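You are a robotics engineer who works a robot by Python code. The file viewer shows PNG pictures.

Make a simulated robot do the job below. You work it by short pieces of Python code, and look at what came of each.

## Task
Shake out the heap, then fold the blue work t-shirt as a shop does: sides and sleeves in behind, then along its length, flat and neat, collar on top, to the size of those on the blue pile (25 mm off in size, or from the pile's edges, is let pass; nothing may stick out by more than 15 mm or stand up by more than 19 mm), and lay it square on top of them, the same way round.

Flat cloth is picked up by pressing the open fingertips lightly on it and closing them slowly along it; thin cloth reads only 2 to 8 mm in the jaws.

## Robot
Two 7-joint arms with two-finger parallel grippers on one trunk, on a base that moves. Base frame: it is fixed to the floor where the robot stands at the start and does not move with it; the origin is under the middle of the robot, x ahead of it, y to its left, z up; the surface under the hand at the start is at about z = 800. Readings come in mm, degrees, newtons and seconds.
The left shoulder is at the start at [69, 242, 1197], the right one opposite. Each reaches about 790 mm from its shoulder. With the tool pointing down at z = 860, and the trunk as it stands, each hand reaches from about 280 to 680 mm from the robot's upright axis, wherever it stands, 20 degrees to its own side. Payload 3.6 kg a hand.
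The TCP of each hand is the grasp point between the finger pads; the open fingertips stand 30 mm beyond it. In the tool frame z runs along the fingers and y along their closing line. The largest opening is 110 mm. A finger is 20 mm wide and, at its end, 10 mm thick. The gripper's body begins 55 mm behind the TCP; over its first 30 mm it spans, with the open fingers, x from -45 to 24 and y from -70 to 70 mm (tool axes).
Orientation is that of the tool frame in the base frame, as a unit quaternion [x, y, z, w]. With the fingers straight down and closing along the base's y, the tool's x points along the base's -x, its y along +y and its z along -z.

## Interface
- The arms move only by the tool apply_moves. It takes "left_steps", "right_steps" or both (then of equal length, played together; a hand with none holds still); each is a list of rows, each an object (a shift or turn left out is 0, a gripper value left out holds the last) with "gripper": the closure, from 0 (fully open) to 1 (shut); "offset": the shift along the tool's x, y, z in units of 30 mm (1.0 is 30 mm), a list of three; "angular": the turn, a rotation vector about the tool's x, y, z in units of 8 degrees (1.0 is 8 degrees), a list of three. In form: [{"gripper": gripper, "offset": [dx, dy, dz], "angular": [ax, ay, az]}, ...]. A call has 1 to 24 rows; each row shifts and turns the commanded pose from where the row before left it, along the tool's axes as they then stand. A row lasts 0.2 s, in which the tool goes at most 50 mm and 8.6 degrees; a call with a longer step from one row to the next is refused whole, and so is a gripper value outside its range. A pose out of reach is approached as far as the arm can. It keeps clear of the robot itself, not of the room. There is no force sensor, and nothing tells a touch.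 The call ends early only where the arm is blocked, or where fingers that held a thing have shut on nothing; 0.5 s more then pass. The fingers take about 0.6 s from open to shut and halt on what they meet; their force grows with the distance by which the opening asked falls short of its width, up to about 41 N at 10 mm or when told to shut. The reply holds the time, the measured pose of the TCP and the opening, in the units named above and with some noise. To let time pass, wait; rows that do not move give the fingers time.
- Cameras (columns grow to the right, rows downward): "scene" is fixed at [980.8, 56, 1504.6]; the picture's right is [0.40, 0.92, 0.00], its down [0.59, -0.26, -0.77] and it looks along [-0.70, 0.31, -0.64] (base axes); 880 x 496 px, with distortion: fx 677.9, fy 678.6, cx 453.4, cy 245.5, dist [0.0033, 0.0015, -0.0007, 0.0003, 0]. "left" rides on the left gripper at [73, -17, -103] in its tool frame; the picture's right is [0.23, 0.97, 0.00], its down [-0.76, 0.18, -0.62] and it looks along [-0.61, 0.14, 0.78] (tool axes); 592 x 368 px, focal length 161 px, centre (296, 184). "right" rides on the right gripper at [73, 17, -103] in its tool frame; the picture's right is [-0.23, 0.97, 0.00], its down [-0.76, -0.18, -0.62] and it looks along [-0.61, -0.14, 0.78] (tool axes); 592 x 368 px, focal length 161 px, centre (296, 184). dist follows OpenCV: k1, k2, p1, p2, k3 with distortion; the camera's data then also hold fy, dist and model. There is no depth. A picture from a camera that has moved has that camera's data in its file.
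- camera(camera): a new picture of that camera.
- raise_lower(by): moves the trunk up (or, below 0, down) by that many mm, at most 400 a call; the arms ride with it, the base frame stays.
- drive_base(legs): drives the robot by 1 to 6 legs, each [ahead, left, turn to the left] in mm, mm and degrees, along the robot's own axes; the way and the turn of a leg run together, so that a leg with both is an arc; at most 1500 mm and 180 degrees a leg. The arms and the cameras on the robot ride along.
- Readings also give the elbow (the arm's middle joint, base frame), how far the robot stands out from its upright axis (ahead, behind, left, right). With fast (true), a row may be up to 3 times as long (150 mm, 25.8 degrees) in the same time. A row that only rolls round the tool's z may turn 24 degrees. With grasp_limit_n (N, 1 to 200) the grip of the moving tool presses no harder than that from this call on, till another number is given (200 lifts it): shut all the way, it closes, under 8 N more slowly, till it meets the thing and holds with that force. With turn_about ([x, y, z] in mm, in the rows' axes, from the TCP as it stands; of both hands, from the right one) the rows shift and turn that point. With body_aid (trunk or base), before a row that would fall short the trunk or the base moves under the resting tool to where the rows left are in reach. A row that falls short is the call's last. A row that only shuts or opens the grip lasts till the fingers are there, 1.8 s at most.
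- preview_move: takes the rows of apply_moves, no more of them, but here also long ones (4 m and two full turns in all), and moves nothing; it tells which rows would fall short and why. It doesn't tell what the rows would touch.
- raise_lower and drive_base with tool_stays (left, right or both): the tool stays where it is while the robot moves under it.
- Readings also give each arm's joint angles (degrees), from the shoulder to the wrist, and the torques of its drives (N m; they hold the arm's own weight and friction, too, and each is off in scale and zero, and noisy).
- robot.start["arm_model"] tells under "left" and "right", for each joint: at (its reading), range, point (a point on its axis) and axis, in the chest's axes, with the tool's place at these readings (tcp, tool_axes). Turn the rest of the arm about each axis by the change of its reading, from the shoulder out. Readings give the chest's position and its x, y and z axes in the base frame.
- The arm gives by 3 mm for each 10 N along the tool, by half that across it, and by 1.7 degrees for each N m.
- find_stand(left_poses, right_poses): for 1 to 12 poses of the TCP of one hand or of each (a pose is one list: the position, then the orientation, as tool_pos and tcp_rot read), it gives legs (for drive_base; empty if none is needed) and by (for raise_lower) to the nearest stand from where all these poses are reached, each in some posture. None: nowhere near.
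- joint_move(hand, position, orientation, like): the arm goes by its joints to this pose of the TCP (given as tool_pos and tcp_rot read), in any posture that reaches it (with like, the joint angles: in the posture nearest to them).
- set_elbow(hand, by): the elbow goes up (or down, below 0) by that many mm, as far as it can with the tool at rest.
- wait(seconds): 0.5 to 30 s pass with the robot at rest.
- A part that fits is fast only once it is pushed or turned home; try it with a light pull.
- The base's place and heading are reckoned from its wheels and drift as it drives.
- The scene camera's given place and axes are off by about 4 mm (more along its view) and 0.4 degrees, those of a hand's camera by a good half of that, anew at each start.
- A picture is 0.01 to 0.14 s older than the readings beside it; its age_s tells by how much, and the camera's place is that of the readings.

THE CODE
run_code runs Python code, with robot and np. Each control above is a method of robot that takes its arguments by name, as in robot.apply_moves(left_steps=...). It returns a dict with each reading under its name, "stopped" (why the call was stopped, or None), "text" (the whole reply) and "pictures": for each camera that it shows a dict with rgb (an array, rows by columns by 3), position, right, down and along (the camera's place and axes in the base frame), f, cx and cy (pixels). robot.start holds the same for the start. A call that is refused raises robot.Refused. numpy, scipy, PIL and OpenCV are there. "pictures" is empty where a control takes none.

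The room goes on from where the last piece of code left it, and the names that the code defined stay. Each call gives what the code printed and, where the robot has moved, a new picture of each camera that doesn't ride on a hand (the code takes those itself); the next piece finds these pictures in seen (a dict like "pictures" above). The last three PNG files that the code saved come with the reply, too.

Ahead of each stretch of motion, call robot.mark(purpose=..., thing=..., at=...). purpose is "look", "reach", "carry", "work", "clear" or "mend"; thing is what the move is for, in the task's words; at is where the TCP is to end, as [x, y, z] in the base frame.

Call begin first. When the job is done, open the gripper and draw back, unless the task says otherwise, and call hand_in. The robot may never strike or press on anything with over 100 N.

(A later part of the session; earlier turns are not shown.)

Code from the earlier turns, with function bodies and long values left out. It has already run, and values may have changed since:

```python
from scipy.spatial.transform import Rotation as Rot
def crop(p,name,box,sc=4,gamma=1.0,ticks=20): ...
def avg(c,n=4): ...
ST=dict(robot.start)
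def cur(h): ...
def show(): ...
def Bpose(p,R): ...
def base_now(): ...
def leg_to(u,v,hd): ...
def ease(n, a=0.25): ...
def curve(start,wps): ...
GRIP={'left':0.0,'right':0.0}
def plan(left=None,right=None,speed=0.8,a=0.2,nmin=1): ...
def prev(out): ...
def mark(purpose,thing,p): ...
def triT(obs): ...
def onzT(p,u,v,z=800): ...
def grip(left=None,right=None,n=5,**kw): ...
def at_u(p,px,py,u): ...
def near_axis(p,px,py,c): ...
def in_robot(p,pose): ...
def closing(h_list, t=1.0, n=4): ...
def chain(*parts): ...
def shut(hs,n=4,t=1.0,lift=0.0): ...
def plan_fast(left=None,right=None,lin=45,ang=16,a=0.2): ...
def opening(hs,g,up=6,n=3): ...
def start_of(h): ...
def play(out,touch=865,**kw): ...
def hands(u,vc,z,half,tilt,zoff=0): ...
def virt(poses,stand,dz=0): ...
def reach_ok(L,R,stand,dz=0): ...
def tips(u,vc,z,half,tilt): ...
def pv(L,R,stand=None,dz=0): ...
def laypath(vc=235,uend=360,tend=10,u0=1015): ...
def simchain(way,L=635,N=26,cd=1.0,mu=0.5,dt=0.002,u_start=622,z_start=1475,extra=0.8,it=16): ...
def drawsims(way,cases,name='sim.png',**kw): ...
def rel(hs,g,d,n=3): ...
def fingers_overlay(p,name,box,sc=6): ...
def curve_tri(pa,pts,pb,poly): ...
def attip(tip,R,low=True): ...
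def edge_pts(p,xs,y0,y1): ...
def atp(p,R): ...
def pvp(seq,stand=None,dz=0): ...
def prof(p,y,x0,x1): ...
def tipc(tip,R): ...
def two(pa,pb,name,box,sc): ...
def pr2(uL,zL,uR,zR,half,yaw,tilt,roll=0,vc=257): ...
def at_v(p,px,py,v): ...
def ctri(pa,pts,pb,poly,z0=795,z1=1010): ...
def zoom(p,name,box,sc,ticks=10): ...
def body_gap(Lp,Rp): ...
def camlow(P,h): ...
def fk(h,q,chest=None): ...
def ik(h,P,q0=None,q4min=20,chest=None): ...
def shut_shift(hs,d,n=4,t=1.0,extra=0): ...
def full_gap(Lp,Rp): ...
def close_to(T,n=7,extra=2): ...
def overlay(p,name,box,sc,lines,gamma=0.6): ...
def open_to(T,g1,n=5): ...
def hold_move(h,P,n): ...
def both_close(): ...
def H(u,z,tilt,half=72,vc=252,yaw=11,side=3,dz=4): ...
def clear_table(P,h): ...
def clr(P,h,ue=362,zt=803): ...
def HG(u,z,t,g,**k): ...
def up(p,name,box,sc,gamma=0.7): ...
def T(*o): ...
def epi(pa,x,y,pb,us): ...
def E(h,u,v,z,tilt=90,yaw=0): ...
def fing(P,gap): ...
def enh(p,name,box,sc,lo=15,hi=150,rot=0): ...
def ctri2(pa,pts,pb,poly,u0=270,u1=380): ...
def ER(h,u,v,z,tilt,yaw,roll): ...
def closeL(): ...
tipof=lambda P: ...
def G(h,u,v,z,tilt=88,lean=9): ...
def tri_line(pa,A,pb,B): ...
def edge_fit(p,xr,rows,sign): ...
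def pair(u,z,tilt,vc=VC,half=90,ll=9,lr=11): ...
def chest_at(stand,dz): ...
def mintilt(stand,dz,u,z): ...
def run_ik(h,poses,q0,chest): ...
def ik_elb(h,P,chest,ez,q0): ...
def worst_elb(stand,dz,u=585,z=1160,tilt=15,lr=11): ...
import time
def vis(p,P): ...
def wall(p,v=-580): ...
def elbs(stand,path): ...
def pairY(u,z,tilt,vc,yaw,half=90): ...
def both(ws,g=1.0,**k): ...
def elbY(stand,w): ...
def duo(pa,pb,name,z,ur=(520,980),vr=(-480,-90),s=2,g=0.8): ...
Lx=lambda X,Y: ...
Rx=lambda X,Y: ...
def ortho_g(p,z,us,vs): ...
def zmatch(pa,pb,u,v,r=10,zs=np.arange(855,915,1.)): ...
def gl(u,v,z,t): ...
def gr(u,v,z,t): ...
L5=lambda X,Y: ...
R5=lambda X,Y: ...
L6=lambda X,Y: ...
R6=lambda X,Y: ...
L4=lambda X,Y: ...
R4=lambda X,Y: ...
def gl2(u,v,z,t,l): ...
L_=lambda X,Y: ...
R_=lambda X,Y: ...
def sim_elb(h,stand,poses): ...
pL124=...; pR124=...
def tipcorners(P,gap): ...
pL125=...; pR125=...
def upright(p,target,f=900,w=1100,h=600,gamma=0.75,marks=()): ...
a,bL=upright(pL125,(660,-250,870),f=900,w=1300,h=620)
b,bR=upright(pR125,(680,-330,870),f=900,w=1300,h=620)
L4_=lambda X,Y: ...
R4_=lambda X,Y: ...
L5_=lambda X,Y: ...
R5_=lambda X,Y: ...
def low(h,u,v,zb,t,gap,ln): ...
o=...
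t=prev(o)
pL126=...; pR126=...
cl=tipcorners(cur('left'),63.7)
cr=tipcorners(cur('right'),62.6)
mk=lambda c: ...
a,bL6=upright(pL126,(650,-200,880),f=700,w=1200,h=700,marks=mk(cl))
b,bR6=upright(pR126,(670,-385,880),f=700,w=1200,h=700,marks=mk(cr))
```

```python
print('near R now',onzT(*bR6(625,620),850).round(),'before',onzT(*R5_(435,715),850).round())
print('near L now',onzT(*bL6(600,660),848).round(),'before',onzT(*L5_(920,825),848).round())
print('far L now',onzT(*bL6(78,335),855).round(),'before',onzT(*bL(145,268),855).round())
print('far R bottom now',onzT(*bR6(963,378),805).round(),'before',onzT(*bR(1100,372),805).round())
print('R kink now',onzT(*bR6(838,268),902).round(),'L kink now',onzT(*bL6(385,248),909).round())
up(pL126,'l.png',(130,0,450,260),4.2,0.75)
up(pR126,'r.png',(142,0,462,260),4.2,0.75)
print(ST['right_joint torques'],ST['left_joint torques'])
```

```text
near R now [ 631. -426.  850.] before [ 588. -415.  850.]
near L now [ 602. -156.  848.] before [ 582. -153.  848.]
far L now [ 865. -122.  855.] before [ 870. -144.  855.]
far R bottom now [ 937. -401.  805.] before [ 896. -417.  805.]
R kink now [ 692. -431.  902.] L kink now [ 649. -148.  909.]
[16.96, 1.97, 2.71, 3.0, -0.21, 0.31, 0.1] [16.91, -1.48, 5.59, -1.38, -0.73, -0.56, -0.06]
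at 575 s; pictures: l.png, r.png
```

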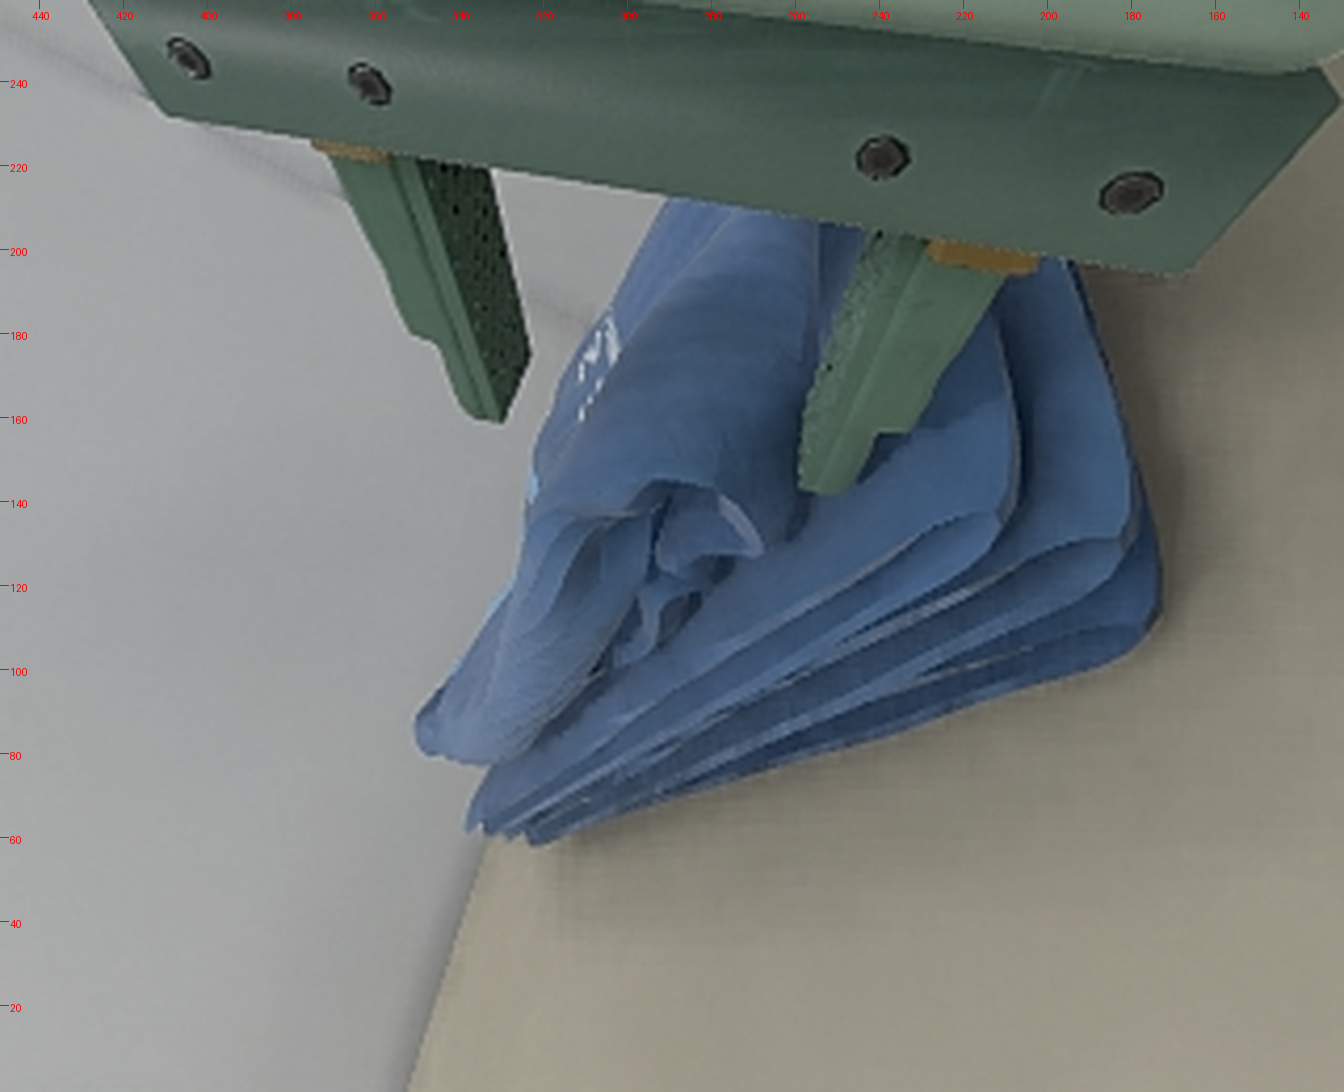

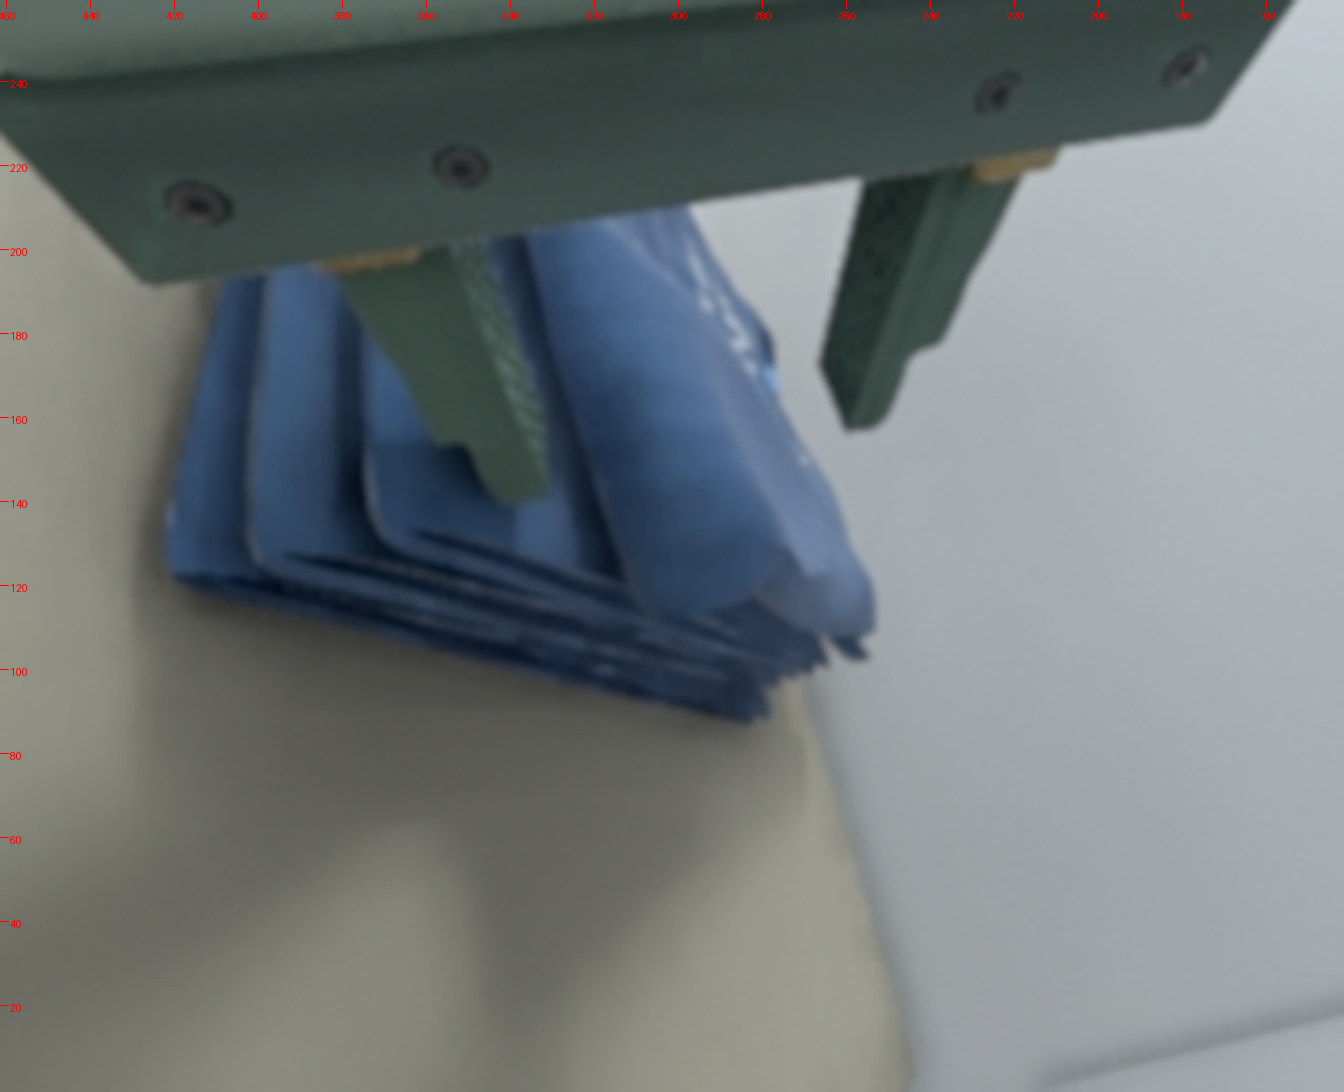

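```python
for v in(-158,-165): print('L',v,[at_v(*bL6(*xy),v).round().tolist() for xy in((385,248),(410,300),(480,345),(495,410),(465,472))])
for v in(-425,-432): print('R',v,[at_v(*bR6(*xy),v).round().tolist() for xy in((838,268),(855,330),(815,428))])
print('R underside',[onzT(*bR6(*xy),z).round().tolist() for xy in((700,418),(560,395)) for z in(862,868)])
# rigid motion of the pile from bottom corners (z about 805)
L6_=lambda X,Y:(pL126,450-X/4.2-.5,260-Y/4.2-.5); R6_=lambda X,Y:(pR126,462-X/4.2-.5,260-Y/4.2-.5)
for nm,n,b_,z in [('L near bottom',L6_(1150,630),L5_(1085,900),810),('L near 2nd',L6_(1122,540),L5_(1035,845),827),('L near top',L6_(998,515),L5_(912,825),848),('L far bottom',L6_(535,845),L5_(570,950),803),
                  ('R near bottom',R6_(172,578),R5_(245,790),812),('R near 2nd',R6_(258,562),R5_(328,772),830),('R near top',R6_(385,540),R5_(435,718),850),('R far bottom',R6_(752,722),R5_(790,910),803)]:
    print(nm,onzT(*n,z).round(),onzT(*b_,z).round())
```

```text
L -158 [[669.0, -158.0, 906.0], [660.0, -158.0, 897.0], [636.0, -158.0, 892.0], [632.0, -158.0, 881.0], [643.0, -158.0, 865.0]]
L -165 [[684.0, -165.0, 904.0], [674.0, -165.0, 893.0], [647.0, -165.0, 889.0], [642.0, -165.0, 876.0], [655.0, -165.0, 859.0]]
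R -425 [[705.0, -425.0, 899.0], [720.0, -425.0, 882.0], [702.0, -425.0, 862.0]]
R -432 [[689.0, -432.0, 903.0], [701.0, -432.0, 887.0], [685.0, -432.0, 869.0]]
R underside [[688.0, -402.0, 862.0], [676.0, -410.0, 868.0], [676.0, -366.0, 862.0], [665.0, -376.0, 868.0]]
L near bottom [ 609. -155.  810.] [ 584. -152.  810.]
L near 2nd [ 599. -160.  827.] [ 578. -156.  827.]
L near top [ 603. -157.  848.] [ 584. -153.  848.]
L far bottom [ 942. -132.  803.] [ 933. -147.  803.]
R near bottom [ 624. -421.  812.] [ 584. -415.  812.]
R near 2nd [ 626. -425.  830.] [ 585. -418.  830.]
R near top [ 632. -427.  850.] [ 588. -416.  850.]
R far bottom [ 942. -400.  803.] [ 897. -416.  803.]
at 575 s; pictures: none, as the robot has not moved
```

```python
mark('mend','fold corners of the blue work t-shirt',(665,-296,910))
o=chain(lambda:plan(left=[(*low('left',641,-180,860,66,62,6),0.43)],right=[(*low('right',660,-402,862.5,66,62,6),0.43)],speed=0.3,nmin=2),
        lambda:plan(left=[(*low('left',657,-183,860,66,62,6),0.43)],right=[(*low('right',703,-408,862,66,62,6),0.43)],speed=0.25,nmin=4))
t=prev(o); print(len(o['left']),t)
if 'every row' in t:
    play(o,touch=0); show()
    pL127=avg('left',5); pR127=avg('right',5)
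    a,bL7=upright(pL127,(660,-200,880),f=700,w=1200,h=700); b,bR7=upright(pR127,(705,-390,880),f=700,w=1200,h=700)
    a.save('l.png'); b.save('r.png')
```

```text
6 every row is in reach
right off by [ 1.  0. -2.]
left [ 642.8 -180.3  909.1] z [ 0.91 -0.11 -0.4 ] y [0.41 0.   0.91] gap 63.7 q [  87.  -11. -118.   52.   46.  -78.   45.] elb [ 401.   92. 1113.]
right [ 689.4 -411.1  910. ] z [ 0.91  0.1  -0.41] y [-0.41 -0.   -0.91] gap 62.6 q [  70.   15.  -44.   25.  106.  -28. -140.] elb [ 250. -341. 1059.]
base [ 0.9 53.8] -18.0 chest [  56.   37. 1187.] trunk [-301.0, 462.0] t 576.9 stopped None
at 577 s; pictures: scene, l.png, r.png
```

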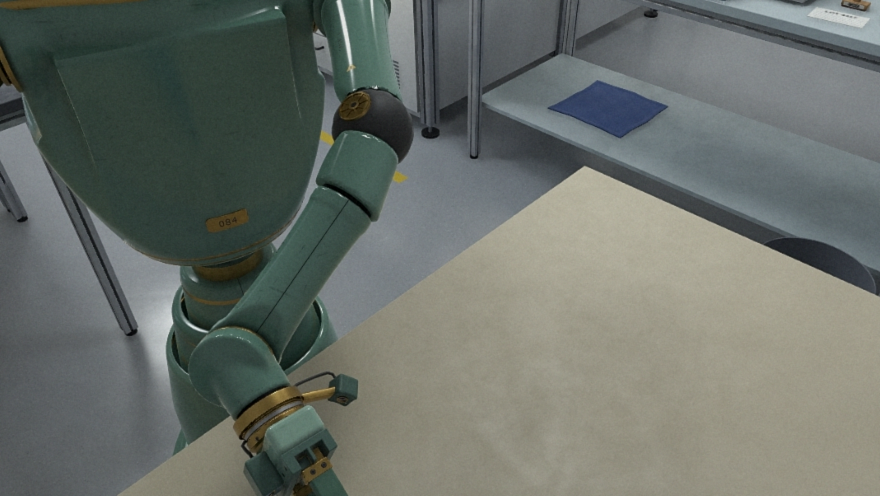

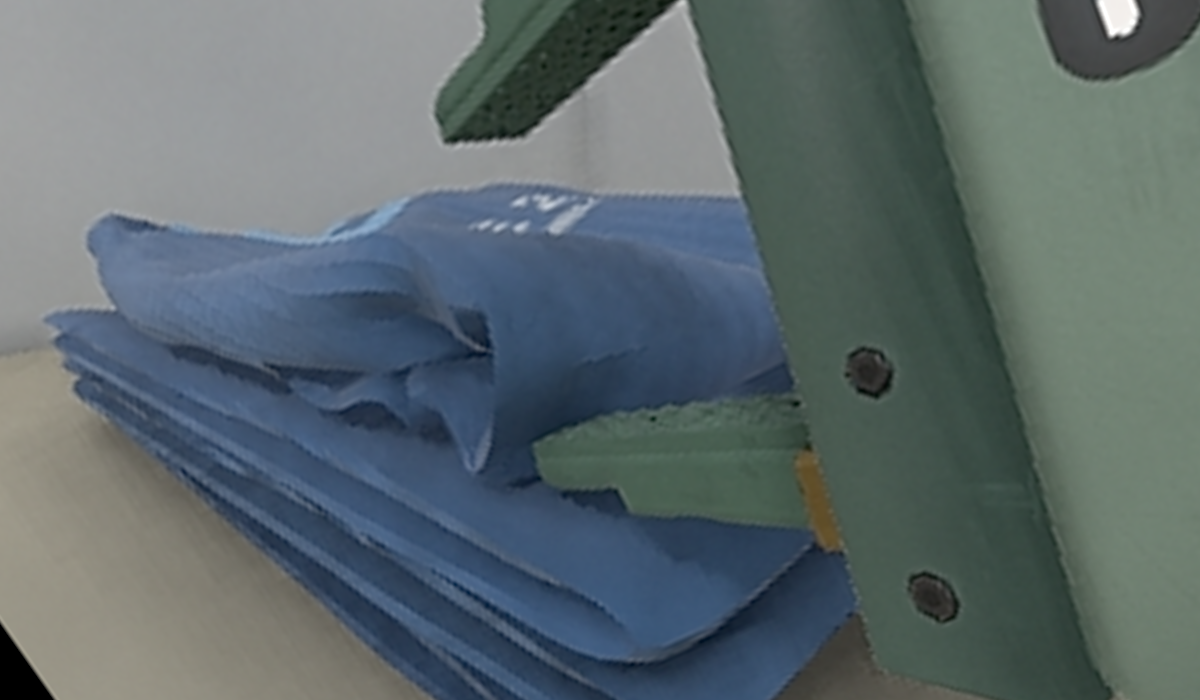

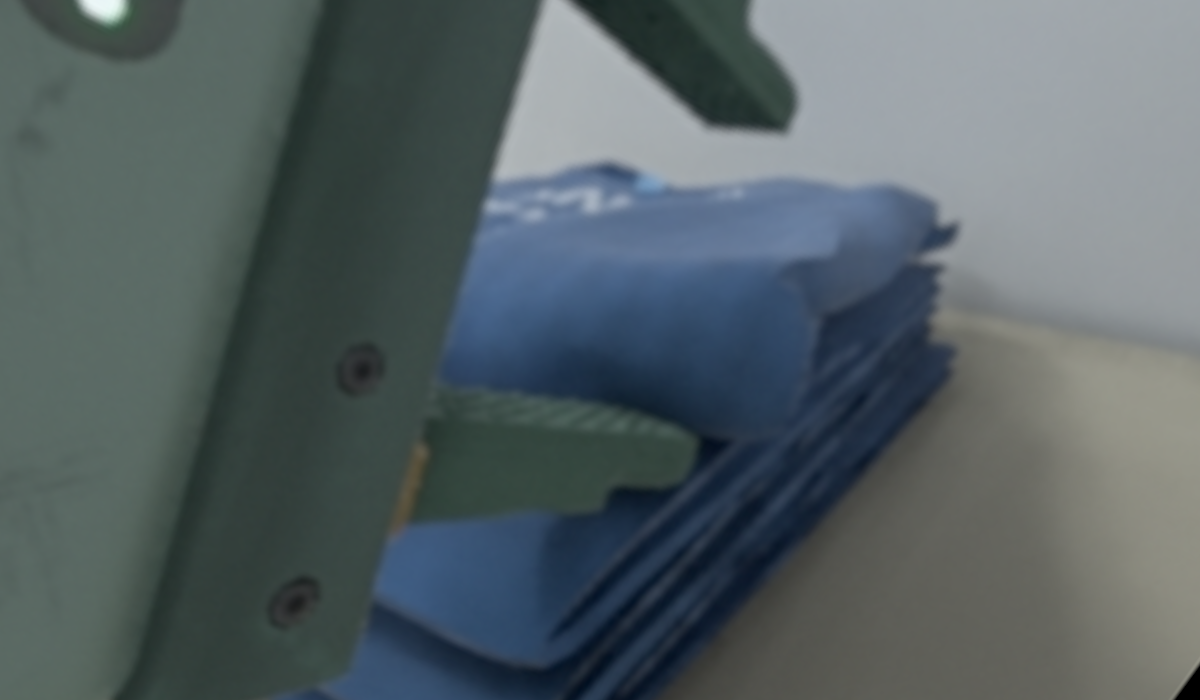

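```python
print('pile near R',onzT(*bR7(540,668),849).round(),'was',onzT(*bR6(625,622),849).round(),'| near L',onzT(*bL7(635,660),848).round(),'was',onzT(*bL6(600,660),848).round())
print('R kink',T(bR6(838,268),bR7(785,264)),'R low corner',T(bR6(815,428),bR7(770,437)))
for v in(-425,-432): print('R',v,[at_v(*bR7(*xy),v).round().tolist() for xy in((785,264),(812,330),(770,437))])
for v in(-158,-165): print('L',v,[at_v(*bL7(*xy),v).round().tolist() for xy in((400,235),(490,315),(492,410),(475,470))])
print(tipcorners(cur('right'),62.6).round()[4:].tolist(),tipcorners(cur('left'),63.7).round()[:4].tolist())
```

```text
pile near R [ 653. -427.  849.] was [ 631. -425.  849.] | near L [ 612. -162.  848.] was [ 602. -156.  848.]
R kink ([784.0, -391.0, 886.0], [1.8, 1.8]) R low corner ([812.0, -376.0, 812.0], [1.8, 1.8])
R -425 [[722.0, -425.0, 903.0], [737.0, -425.0, 885.0], [723.0, -425.0, 864.0]]
R -432 [[710.0, -432.0, 906.0], [723.0, -432.0, 890.0], [710.0, -432.0, 871.0]]
L -158 [[670.0, -158.0, 910.0], [641.0, -158.0, 901.0], [642.0, -158.0, 883.0], [649.0, -158.0, 869.0]]
L -165 [[683.0, -165.0, 908.0], [652.0, -165.0, 897.0], [653.0, -165.0, 878.0], [660.0, -165.0, 862.0]]
[[703.0, -398.0, 870.0], [705.0, -418.0, 869.0], [699.0, -398.0, 861.0], [701.0, -418.0, 860.0]] [[656.0, -194.0, 868.0], [658.0, -174.0, 867.0], [652.0, -194.0, 859.0], [654.0, -174.0, 858.0]]
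at 577 s; pictures: none, as the robot has not moved
```

```python
o=close_to({'left':low('left',660,-183,863,66,5,6),'right':low('right',709,-408,867,66,5,6)},n=7,extra=2)
t=prev(o); print(len(o['left']),t)
if 'every row' in t:
    play(o,touch=0); show()
    pL128=avg('left',5); pR128=avg('right',5)
    a,bL8=upright(pL128,(660,-200,875),f=700,w=1200,h=700); b,bR8=upright(pR128,(705,-390,875),f=700,w=1200,h=700)
    a.save('l.png'); b.save('r.png')
```

```text
9 every row is in reach
left [ 634.2 -179.4  887.5] z [ 0.91 -0.1  -0.4 ] y [ 0.41 -0.    0.91] gap 6.3 q [  84.  -12. -119.   50.   44.  -79.   47.] elb [ 394.   88. 1098.]
right [ 682.4 -411.1  890.9] z [ 0.91  0.11 -0.41] y [-0.41  0.01 -0.91] gap 5.9 q [  69.   14.  -41.   24.  108.  -28. -145.] elb [ 249. -337. 1051.]
base [ 0.9 53.8] -18.0 chest [  56.   37. 1187.] trunk [-301.0, 462.0] t 579.5 stopped None
at 580 s; pictures: scene, l.png, r.png
```

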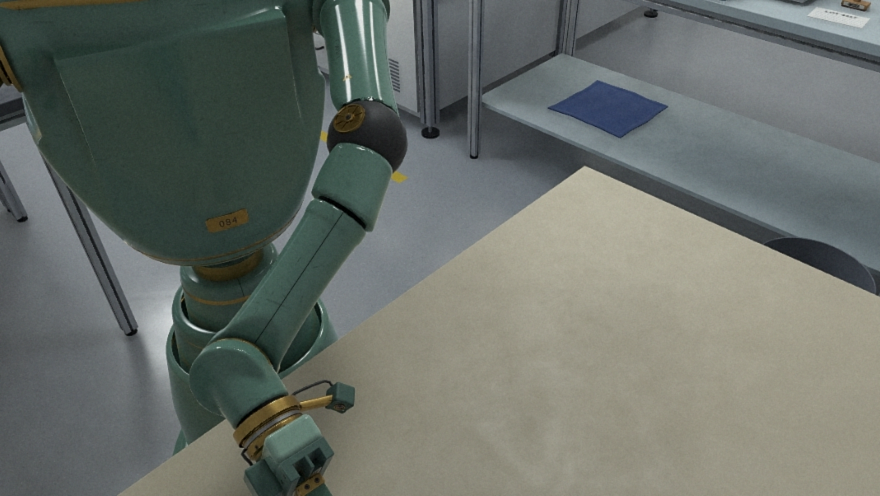

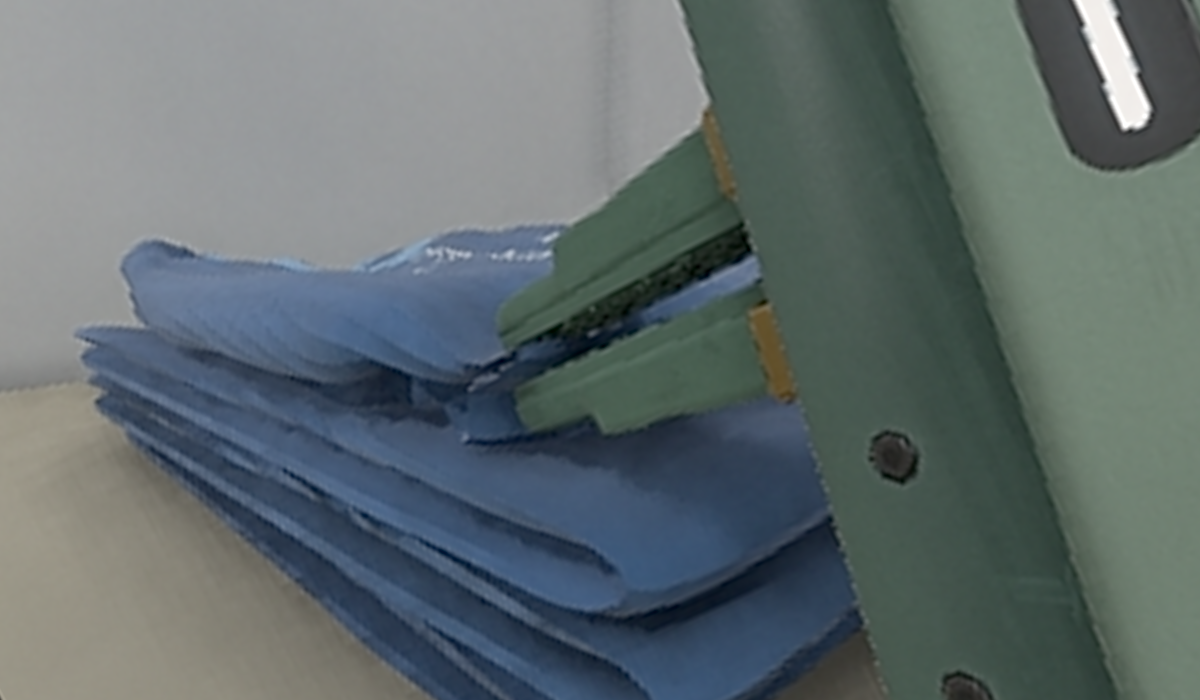

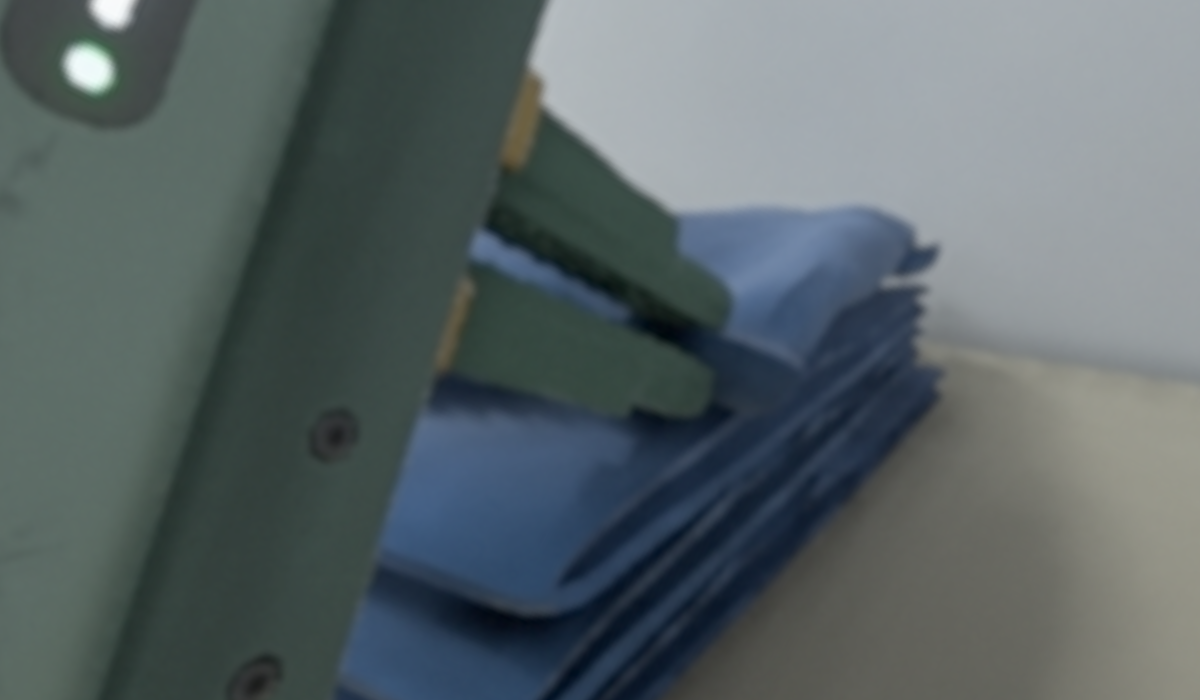

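```python
cL=onzT(*bL8(622,607),848); cR=onzT(*bR8(545,617),849); print('pile corners now',cL.round(),cR.round())
oL=np.array([583,-153.]); oR=np.array([588,-416.])
ang=lambda a,b:np.degrees(np.arctan2(b[0]-a[0],a[1]-b[1]))
dth=ang(oL,oR)-ang(cL,cR); m0=(cL[:2]+cR[:2])/2; m1=(oL+oR)/2; print(round(dth,1),(m1-m0).round())
def moved(P,s,dz=0,dth=dth,m0=m0,m1=m1):
    A=Rot.from_euler('z',dth*s,degrees=True).as_matrix(); c=np.r_[m0,0]
    return (A@(P[0]-c)+c+np.r_[(m1-m0)*s,dz],A@P[1])
PL=low('left',660,-183,854,66,6.3,6); PR=low('right',709,-408,856.5,66,5.9,6)
mark('mend','blue pile, back to its place',(600,-285,880))
o=chain(lambda:plan(left=[(*PL,1.0)],right=[(*PR,1.0)],speed=0.2,nmin=2),
        lambda:plan(left=[(*moved(PL,s),1.0) for s in(.5,1)],right=[(*moved(PR,s),1.0) for s in(.5,1)],speed=0.2))
t=prev(o); print(len(o['left']),t)
if 'every row' in t and abs(dth)<11:
    play(o,touch=0); show()
    pL129=avg('left',5); pR129=avg('right',5)
    a,bL9=upright(pL129,(630,-200,870),f=700,w=1200,h=760); b,bR9=upright(pR129,(645,-385,870),f=700,w=1200,h=760)
    a.save('l.png'); b.save('r.png')
```

```text
pile corners now [ 612. -162.  848.] [ 653. -426.  849.]
-7.9 [-47.  10.]
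9 every row is in reach
right off by [ 0.7 -1.3  1.7]
left [ 602.7 -171.9  878.4] z [ 0.89 -0.23 -0.4 ] y [ 0.4  -0.06  0.91] gap 6.3 q [  86.   -5. -120.   66.   38.  -81.   51.] elb [ 415.  119. 1105.]
right [ 620.3 -408.6  882.6] z [ 0.92 -0.02 -0.4 ] y [-0.4   0.05 -0.92] gap 5.9 q [ 44.  16. -16.  64.  50. -36. -99.] elb [ 165. -337.  956.]
base [ 0.9 53.8] -18.0 chest [  56.   37. 1188.] trunk [-301.0, 462.0] t 582.8 stopped None
at 584 s; pictures: scene, l.png, r.png
```

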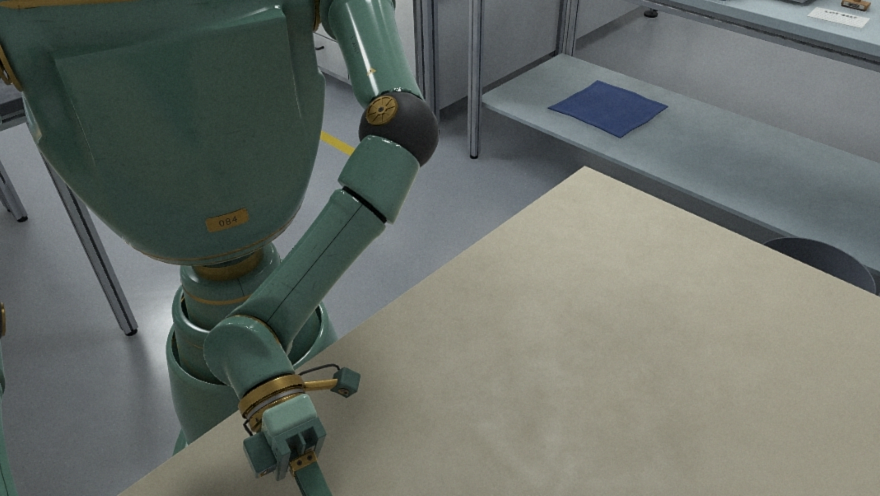

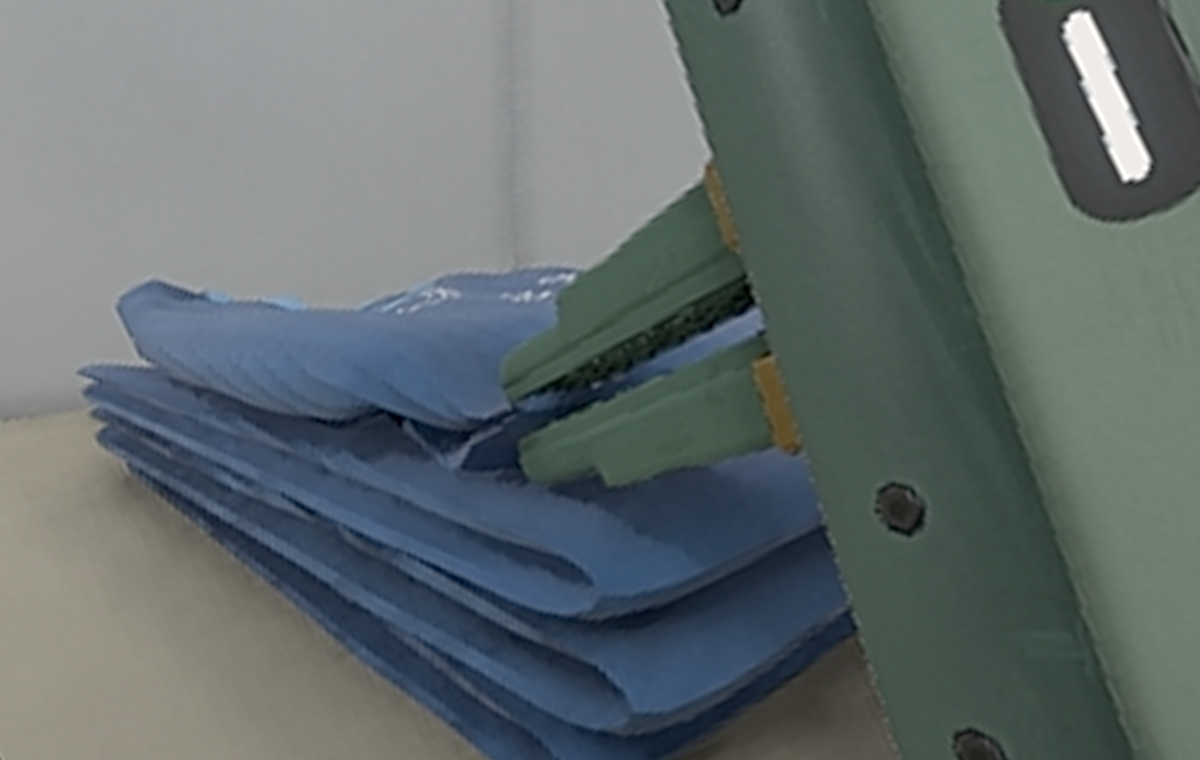

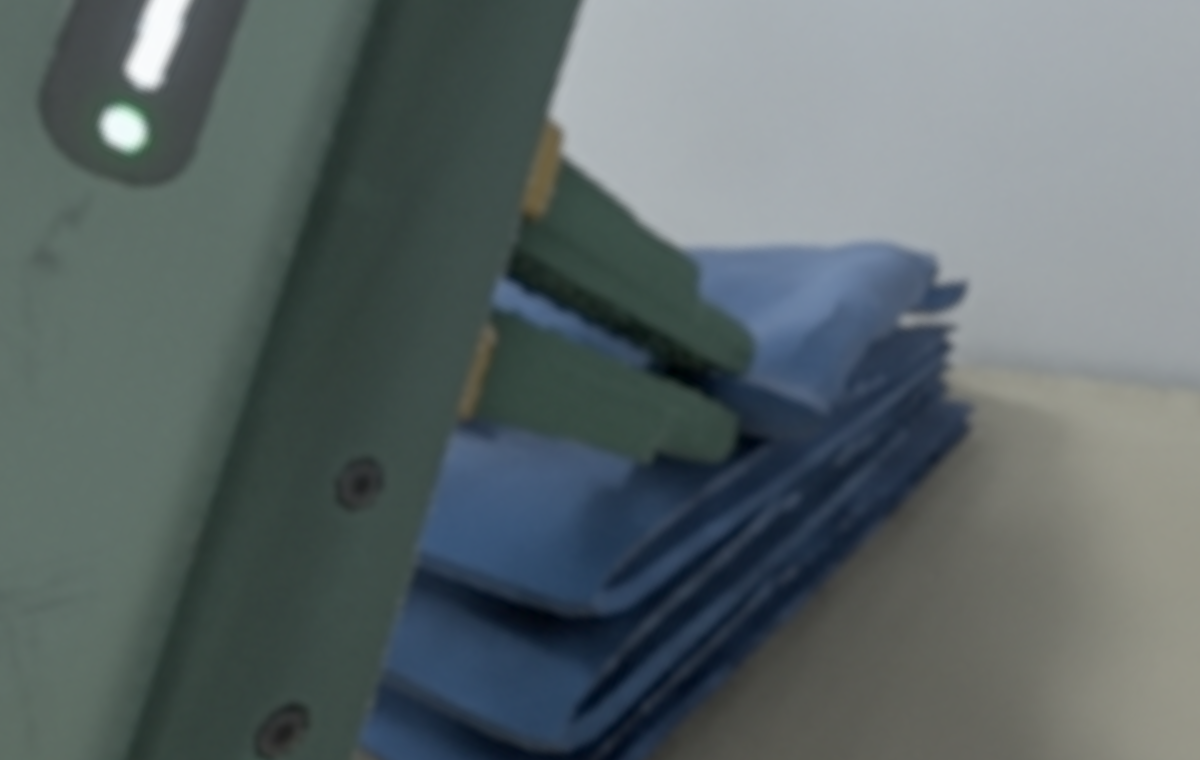

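```python
print('pile near L',onzT(*bL9(595,610),848).round(),'near R',onzT(*bR9(595,615),849).round())
print('far R bottom',onzT(*bR9(970,425),805).round(),'orig',onzT(*bR(1100,372),805).round(),'| far L top',onzT(*bL9(80,372),855).round(),'orig',onzT(*bL(145,268),855).round())
print(tipcorners(cur('left'),6.3).round().tolist()); print(tipcorners(cur('right'),5.9).round().tolist())
print('L shoulder tip',[at_v(*bL9(118,305),v).round() for v in(-165,-175)],'before',[at_v(*bL(200,190),v).round() for v in(-165,-175)])
```

```text
pile near L [ 586. -148.  848.] near R [ 592. -423.  849.]
far R bottom [ 907. -430.  805.] orig [ 896. -417.  805.] | far L top [ 836. -140.  855.] orig [ 870. -144.  855.]
[[626.0, -188.0, 864.0], [630.0, -169.0, 863.0], [622.0, -188.0, 855.0], [626.0, -168.0, 854.0], [628.0, -189.0, 870.0], [633.0, -169.0, 869.0], [632.0, -189.0, 879.0], [637.0, -170.0, 878.0]]
[[649.0, -399.0, 874.0], [649.0, -419.0, 873.0], [653.0, -400.0, 883.0], [653.0, -420.0, 882.0], [647.0, -399.0, 868.0], [646.0, -419.0, 868.0], [643.0, -398.0, 859.0], [642.0, -418.0, 858.0]]
L shoulder tip [array([ 875., -165.,  876.]), array([ 915., -175.,  873.])] before [array([ 845., -165.,  888.]), array([ 918., -175.,  878.])]
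at 584 s; pictures: none, as the robot has not moved
```

```python
PL2,PR2=moved(PL,1),moved(PR,1)
sh=lambda P,d:(P[0]+np.array(d,float),P[1])
mark('carry','folded blue work t-shirt, square on the pile',(570,-289,897))
o=plan(left=[(*sh(PL2,(-3,0,15)),1.0),(*sh(PL2,(-39,2,18)),1.0)],right=[(*sh(PR2,(-3,0,16)),1.0),(*sh(PR2,(-46,2,18)),1.0)],speed=0.18)
t=prev(o); print(len(o['left']),t)
if 'every row' in t:
    play(o,touch=0); show()
    pL130=avg('left',5); pR130=avg('right',5)
    a,bL10=upright(pL130,(630,-200,870),f=700,w=1200,h=760); b,bR10=upright(pR130,(645,-385,870),f=700,w=1200,h=760)
    a.save('l.png'); b.save('r.png')
```

```text
7 every row is in reach
right off by [-0.1  1.2 -2.1]
left [ 563.6 -169.5  897.3] z [ 0.88 -0.23 -0.41] y [ 0.41 -0.06  0.91] gap 6.3 q [  88.   -4. -118.   77.   43.  -92.   56.] elb [ 422.  126. 1114.]
right [ 573.5 -404.1  896.8] z [ 0.91 -0.02 -0.41] y [-0.41  0.06 -0.91] gap 5.9 q [ 35.  20. -12.  81.  46. -45. -87.] elb [ 119. -342.  933.]
base [ 0.9 53.8] -18.0 chest [  56.   37. 1188.] trunk [-301.0, 462.0] t 585.6 stopped None
at 588 s; pictures: scene, l.png, r.png
```

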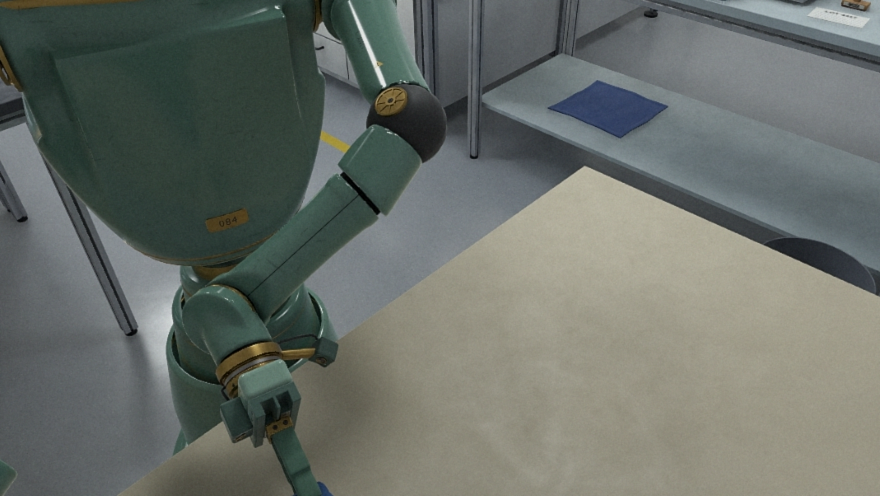

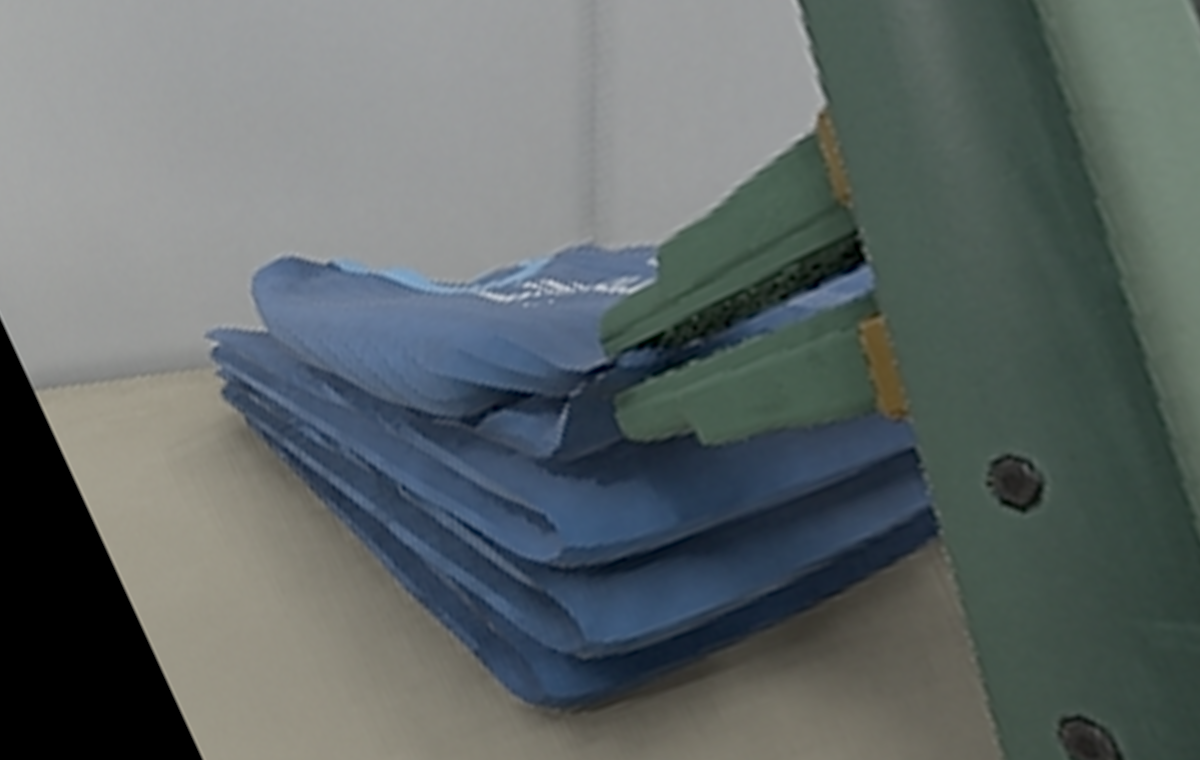

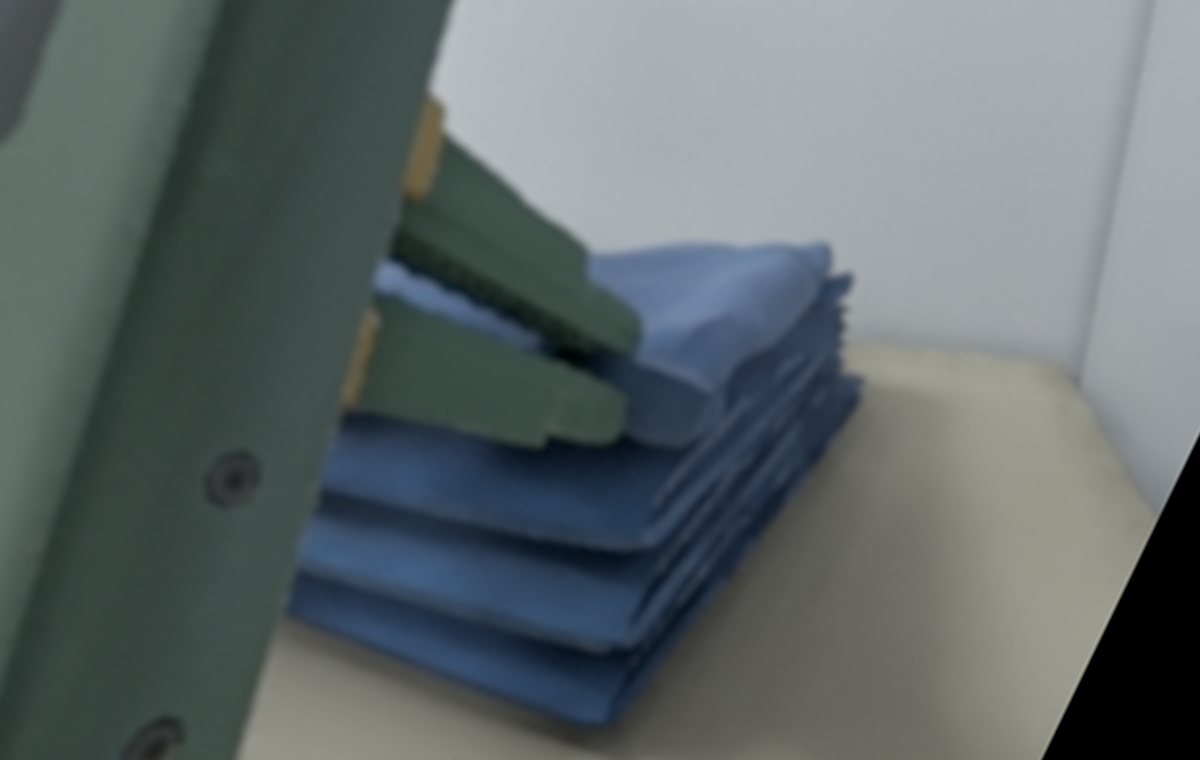

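```python
print('pile near L',onzT(*bL10(555,562),848).round(),'near R',onzT(*bR10(640,548),849).round())
print('bottom L',onzT(*bL10(550,705),806).round(),'bottom R',onzT(*bR10(605,722),806).round())
for v in(-153,-160): print('L',v,[at_v(*bL10(*xy),v).round().tolist() for xy in((552,457),(570,395),(600,372),(465,415))])
for v in(-422,-430): print('R',v,[at_v(*bR10(*xy),v).round().tolist() for xy in((680,445),(712,410),(700,385))])
print(tipcorners(cur('left'),6.3).round().tolist()); print(tipcorners(cur('right'),5.9).round().tolist())
# print position: '2'/'L' not well seen; far silhouettes
print('R shoulder',[at_v(*bR10(828,245),v).round() for v in(-395,-402)],'hem R',[at_v(*bR10(850,277),v).round() for v in(-412,-420)])
```

```text
pile near L [ 587. -152.  848.] near R [ 594. -420.  849.]
bottom L [ 596. -155.  806.] bottom R [ 590. -414.  806.]
L -153 [[590.0, -153.0, 870.0], [584.0, -153.0, 884.0], [575.0, -153.0, 891.0], [625.0, -153.0, 871.0]]
L -160 [[599.0, -160.0, 865.0], [593.0, -160.0, 881.0], [583.0, -160.0, 888.0], [637.0, -160.0, 866.0]]
R -422 [[612.0, -422.0, 867.0], [635.0, -422.0, 869.0], [625.0, -422.0, 878.0]]
R -430 [[590.0, -430.0, 875.0], [609.0, -430.0, 877.0], [601.0, -430.0, 885.0]]
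[[587.0, -186.0, 883.0], [591.0, -166.0, 882.0], [583.0, -185.0, 873.0], [587.0, -166.0, 873.0], [589.0, -186.0, 888.0], [594.0, -167.0, 888.0], [593.0, -187.0, 897.0], [598.0, -167.0, 897.0]]
[[603.0, -395.0, 888.0], [602.0, -415.0, 887.0], [607.0, -396.0, 897.0], [606.0, -416.0, 896.0], [600.0, -395.0, 882.0], [599.0, -415.0, 881.0], [596.0, -394.0, 873.0], [595.0, -414.0, 872.0]]
R shoulder [array([ 962., -395.,  890.]), array([ 919., -402.,  893.])] hem R [array([ 953., -412.,  871.]), array([ 890., -420.,  878.])]
at 588 s; pictures: none, as the robot has not moved
```

```python
mark('clear','folded blue work t-shirt',(520,-289,920))
cL,cR=start_of('left'),start_of('right')
def opened(P,h,g0,g1,d):
    y=P[1][:,1]*np.sign(P[1][2,1]); return (P[0]+y*(g1-g0)/2+np.array(d,float),P[1])
OL,OR=opened(cL,'left',6.3,52,(-2,0,-5)),opened(cR,'right',5.9,52,(-2,0,-4))
GRIP['left']=GRIP['right']=0.94
o=chain(lambda:open_to({'left':OL,'right':OR},0.527,n=6),
        lambda:plan(left=[(*sh(OL,(-30,0,2)),0.5),(*sh(OL,(-52,0,12)),0.45)],right=[(*sh(OR,(-30,0,2)),0.5),(*sh(OR,(-55,0,12)),0.45)],speed=0.3))
t=prev(o); print(len(o['left']),t)
if 'every row' in t:
    play(o,touch=0); show()
    time.sleep(1)
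    pL131=avg('left',5); pR131=avg('right',5); pS131=avg('scene',2)
    a,bL11=upright(pL131,(640,-240,870),f=900,w=1300,h=660); b,bR11=upright(pR131,(650,-340,870),f=900,w=1300,h=660)
    a.save('l.png'); b.save('r.png'); crop(pS131,'s.png',(270,446,390,496),8,0.8)
else: GRIP['left']=GRIP['right']=1.0
```

```text
10 every row is in reach
left [ 518.9 -170.1  925.5] z [ 0.88 -0.23 -0.41] y [ 0.41 -0.06  0.91] gap 61.2 q [  89.   -3. -114.   88.   50. -105.   61.] elb [ 424.  127. 1123.]
right [ 525.3 -405.5  926. ] z [ 0.91 -0.03 -0.41] y [-0.41  0.06 -0.91] gap 61.2 q [ 27.  24.  -8.  97.  48. -54. -80.] elb [  78. -352.  922.]
base [ 0.9 53.8] -18.0 chest [  56.   37. 1188.] trunk [-301.0, 462.0] t 591.7 stopped None
at 592 s; pictures: scene, l.png, r.png, s.png
```

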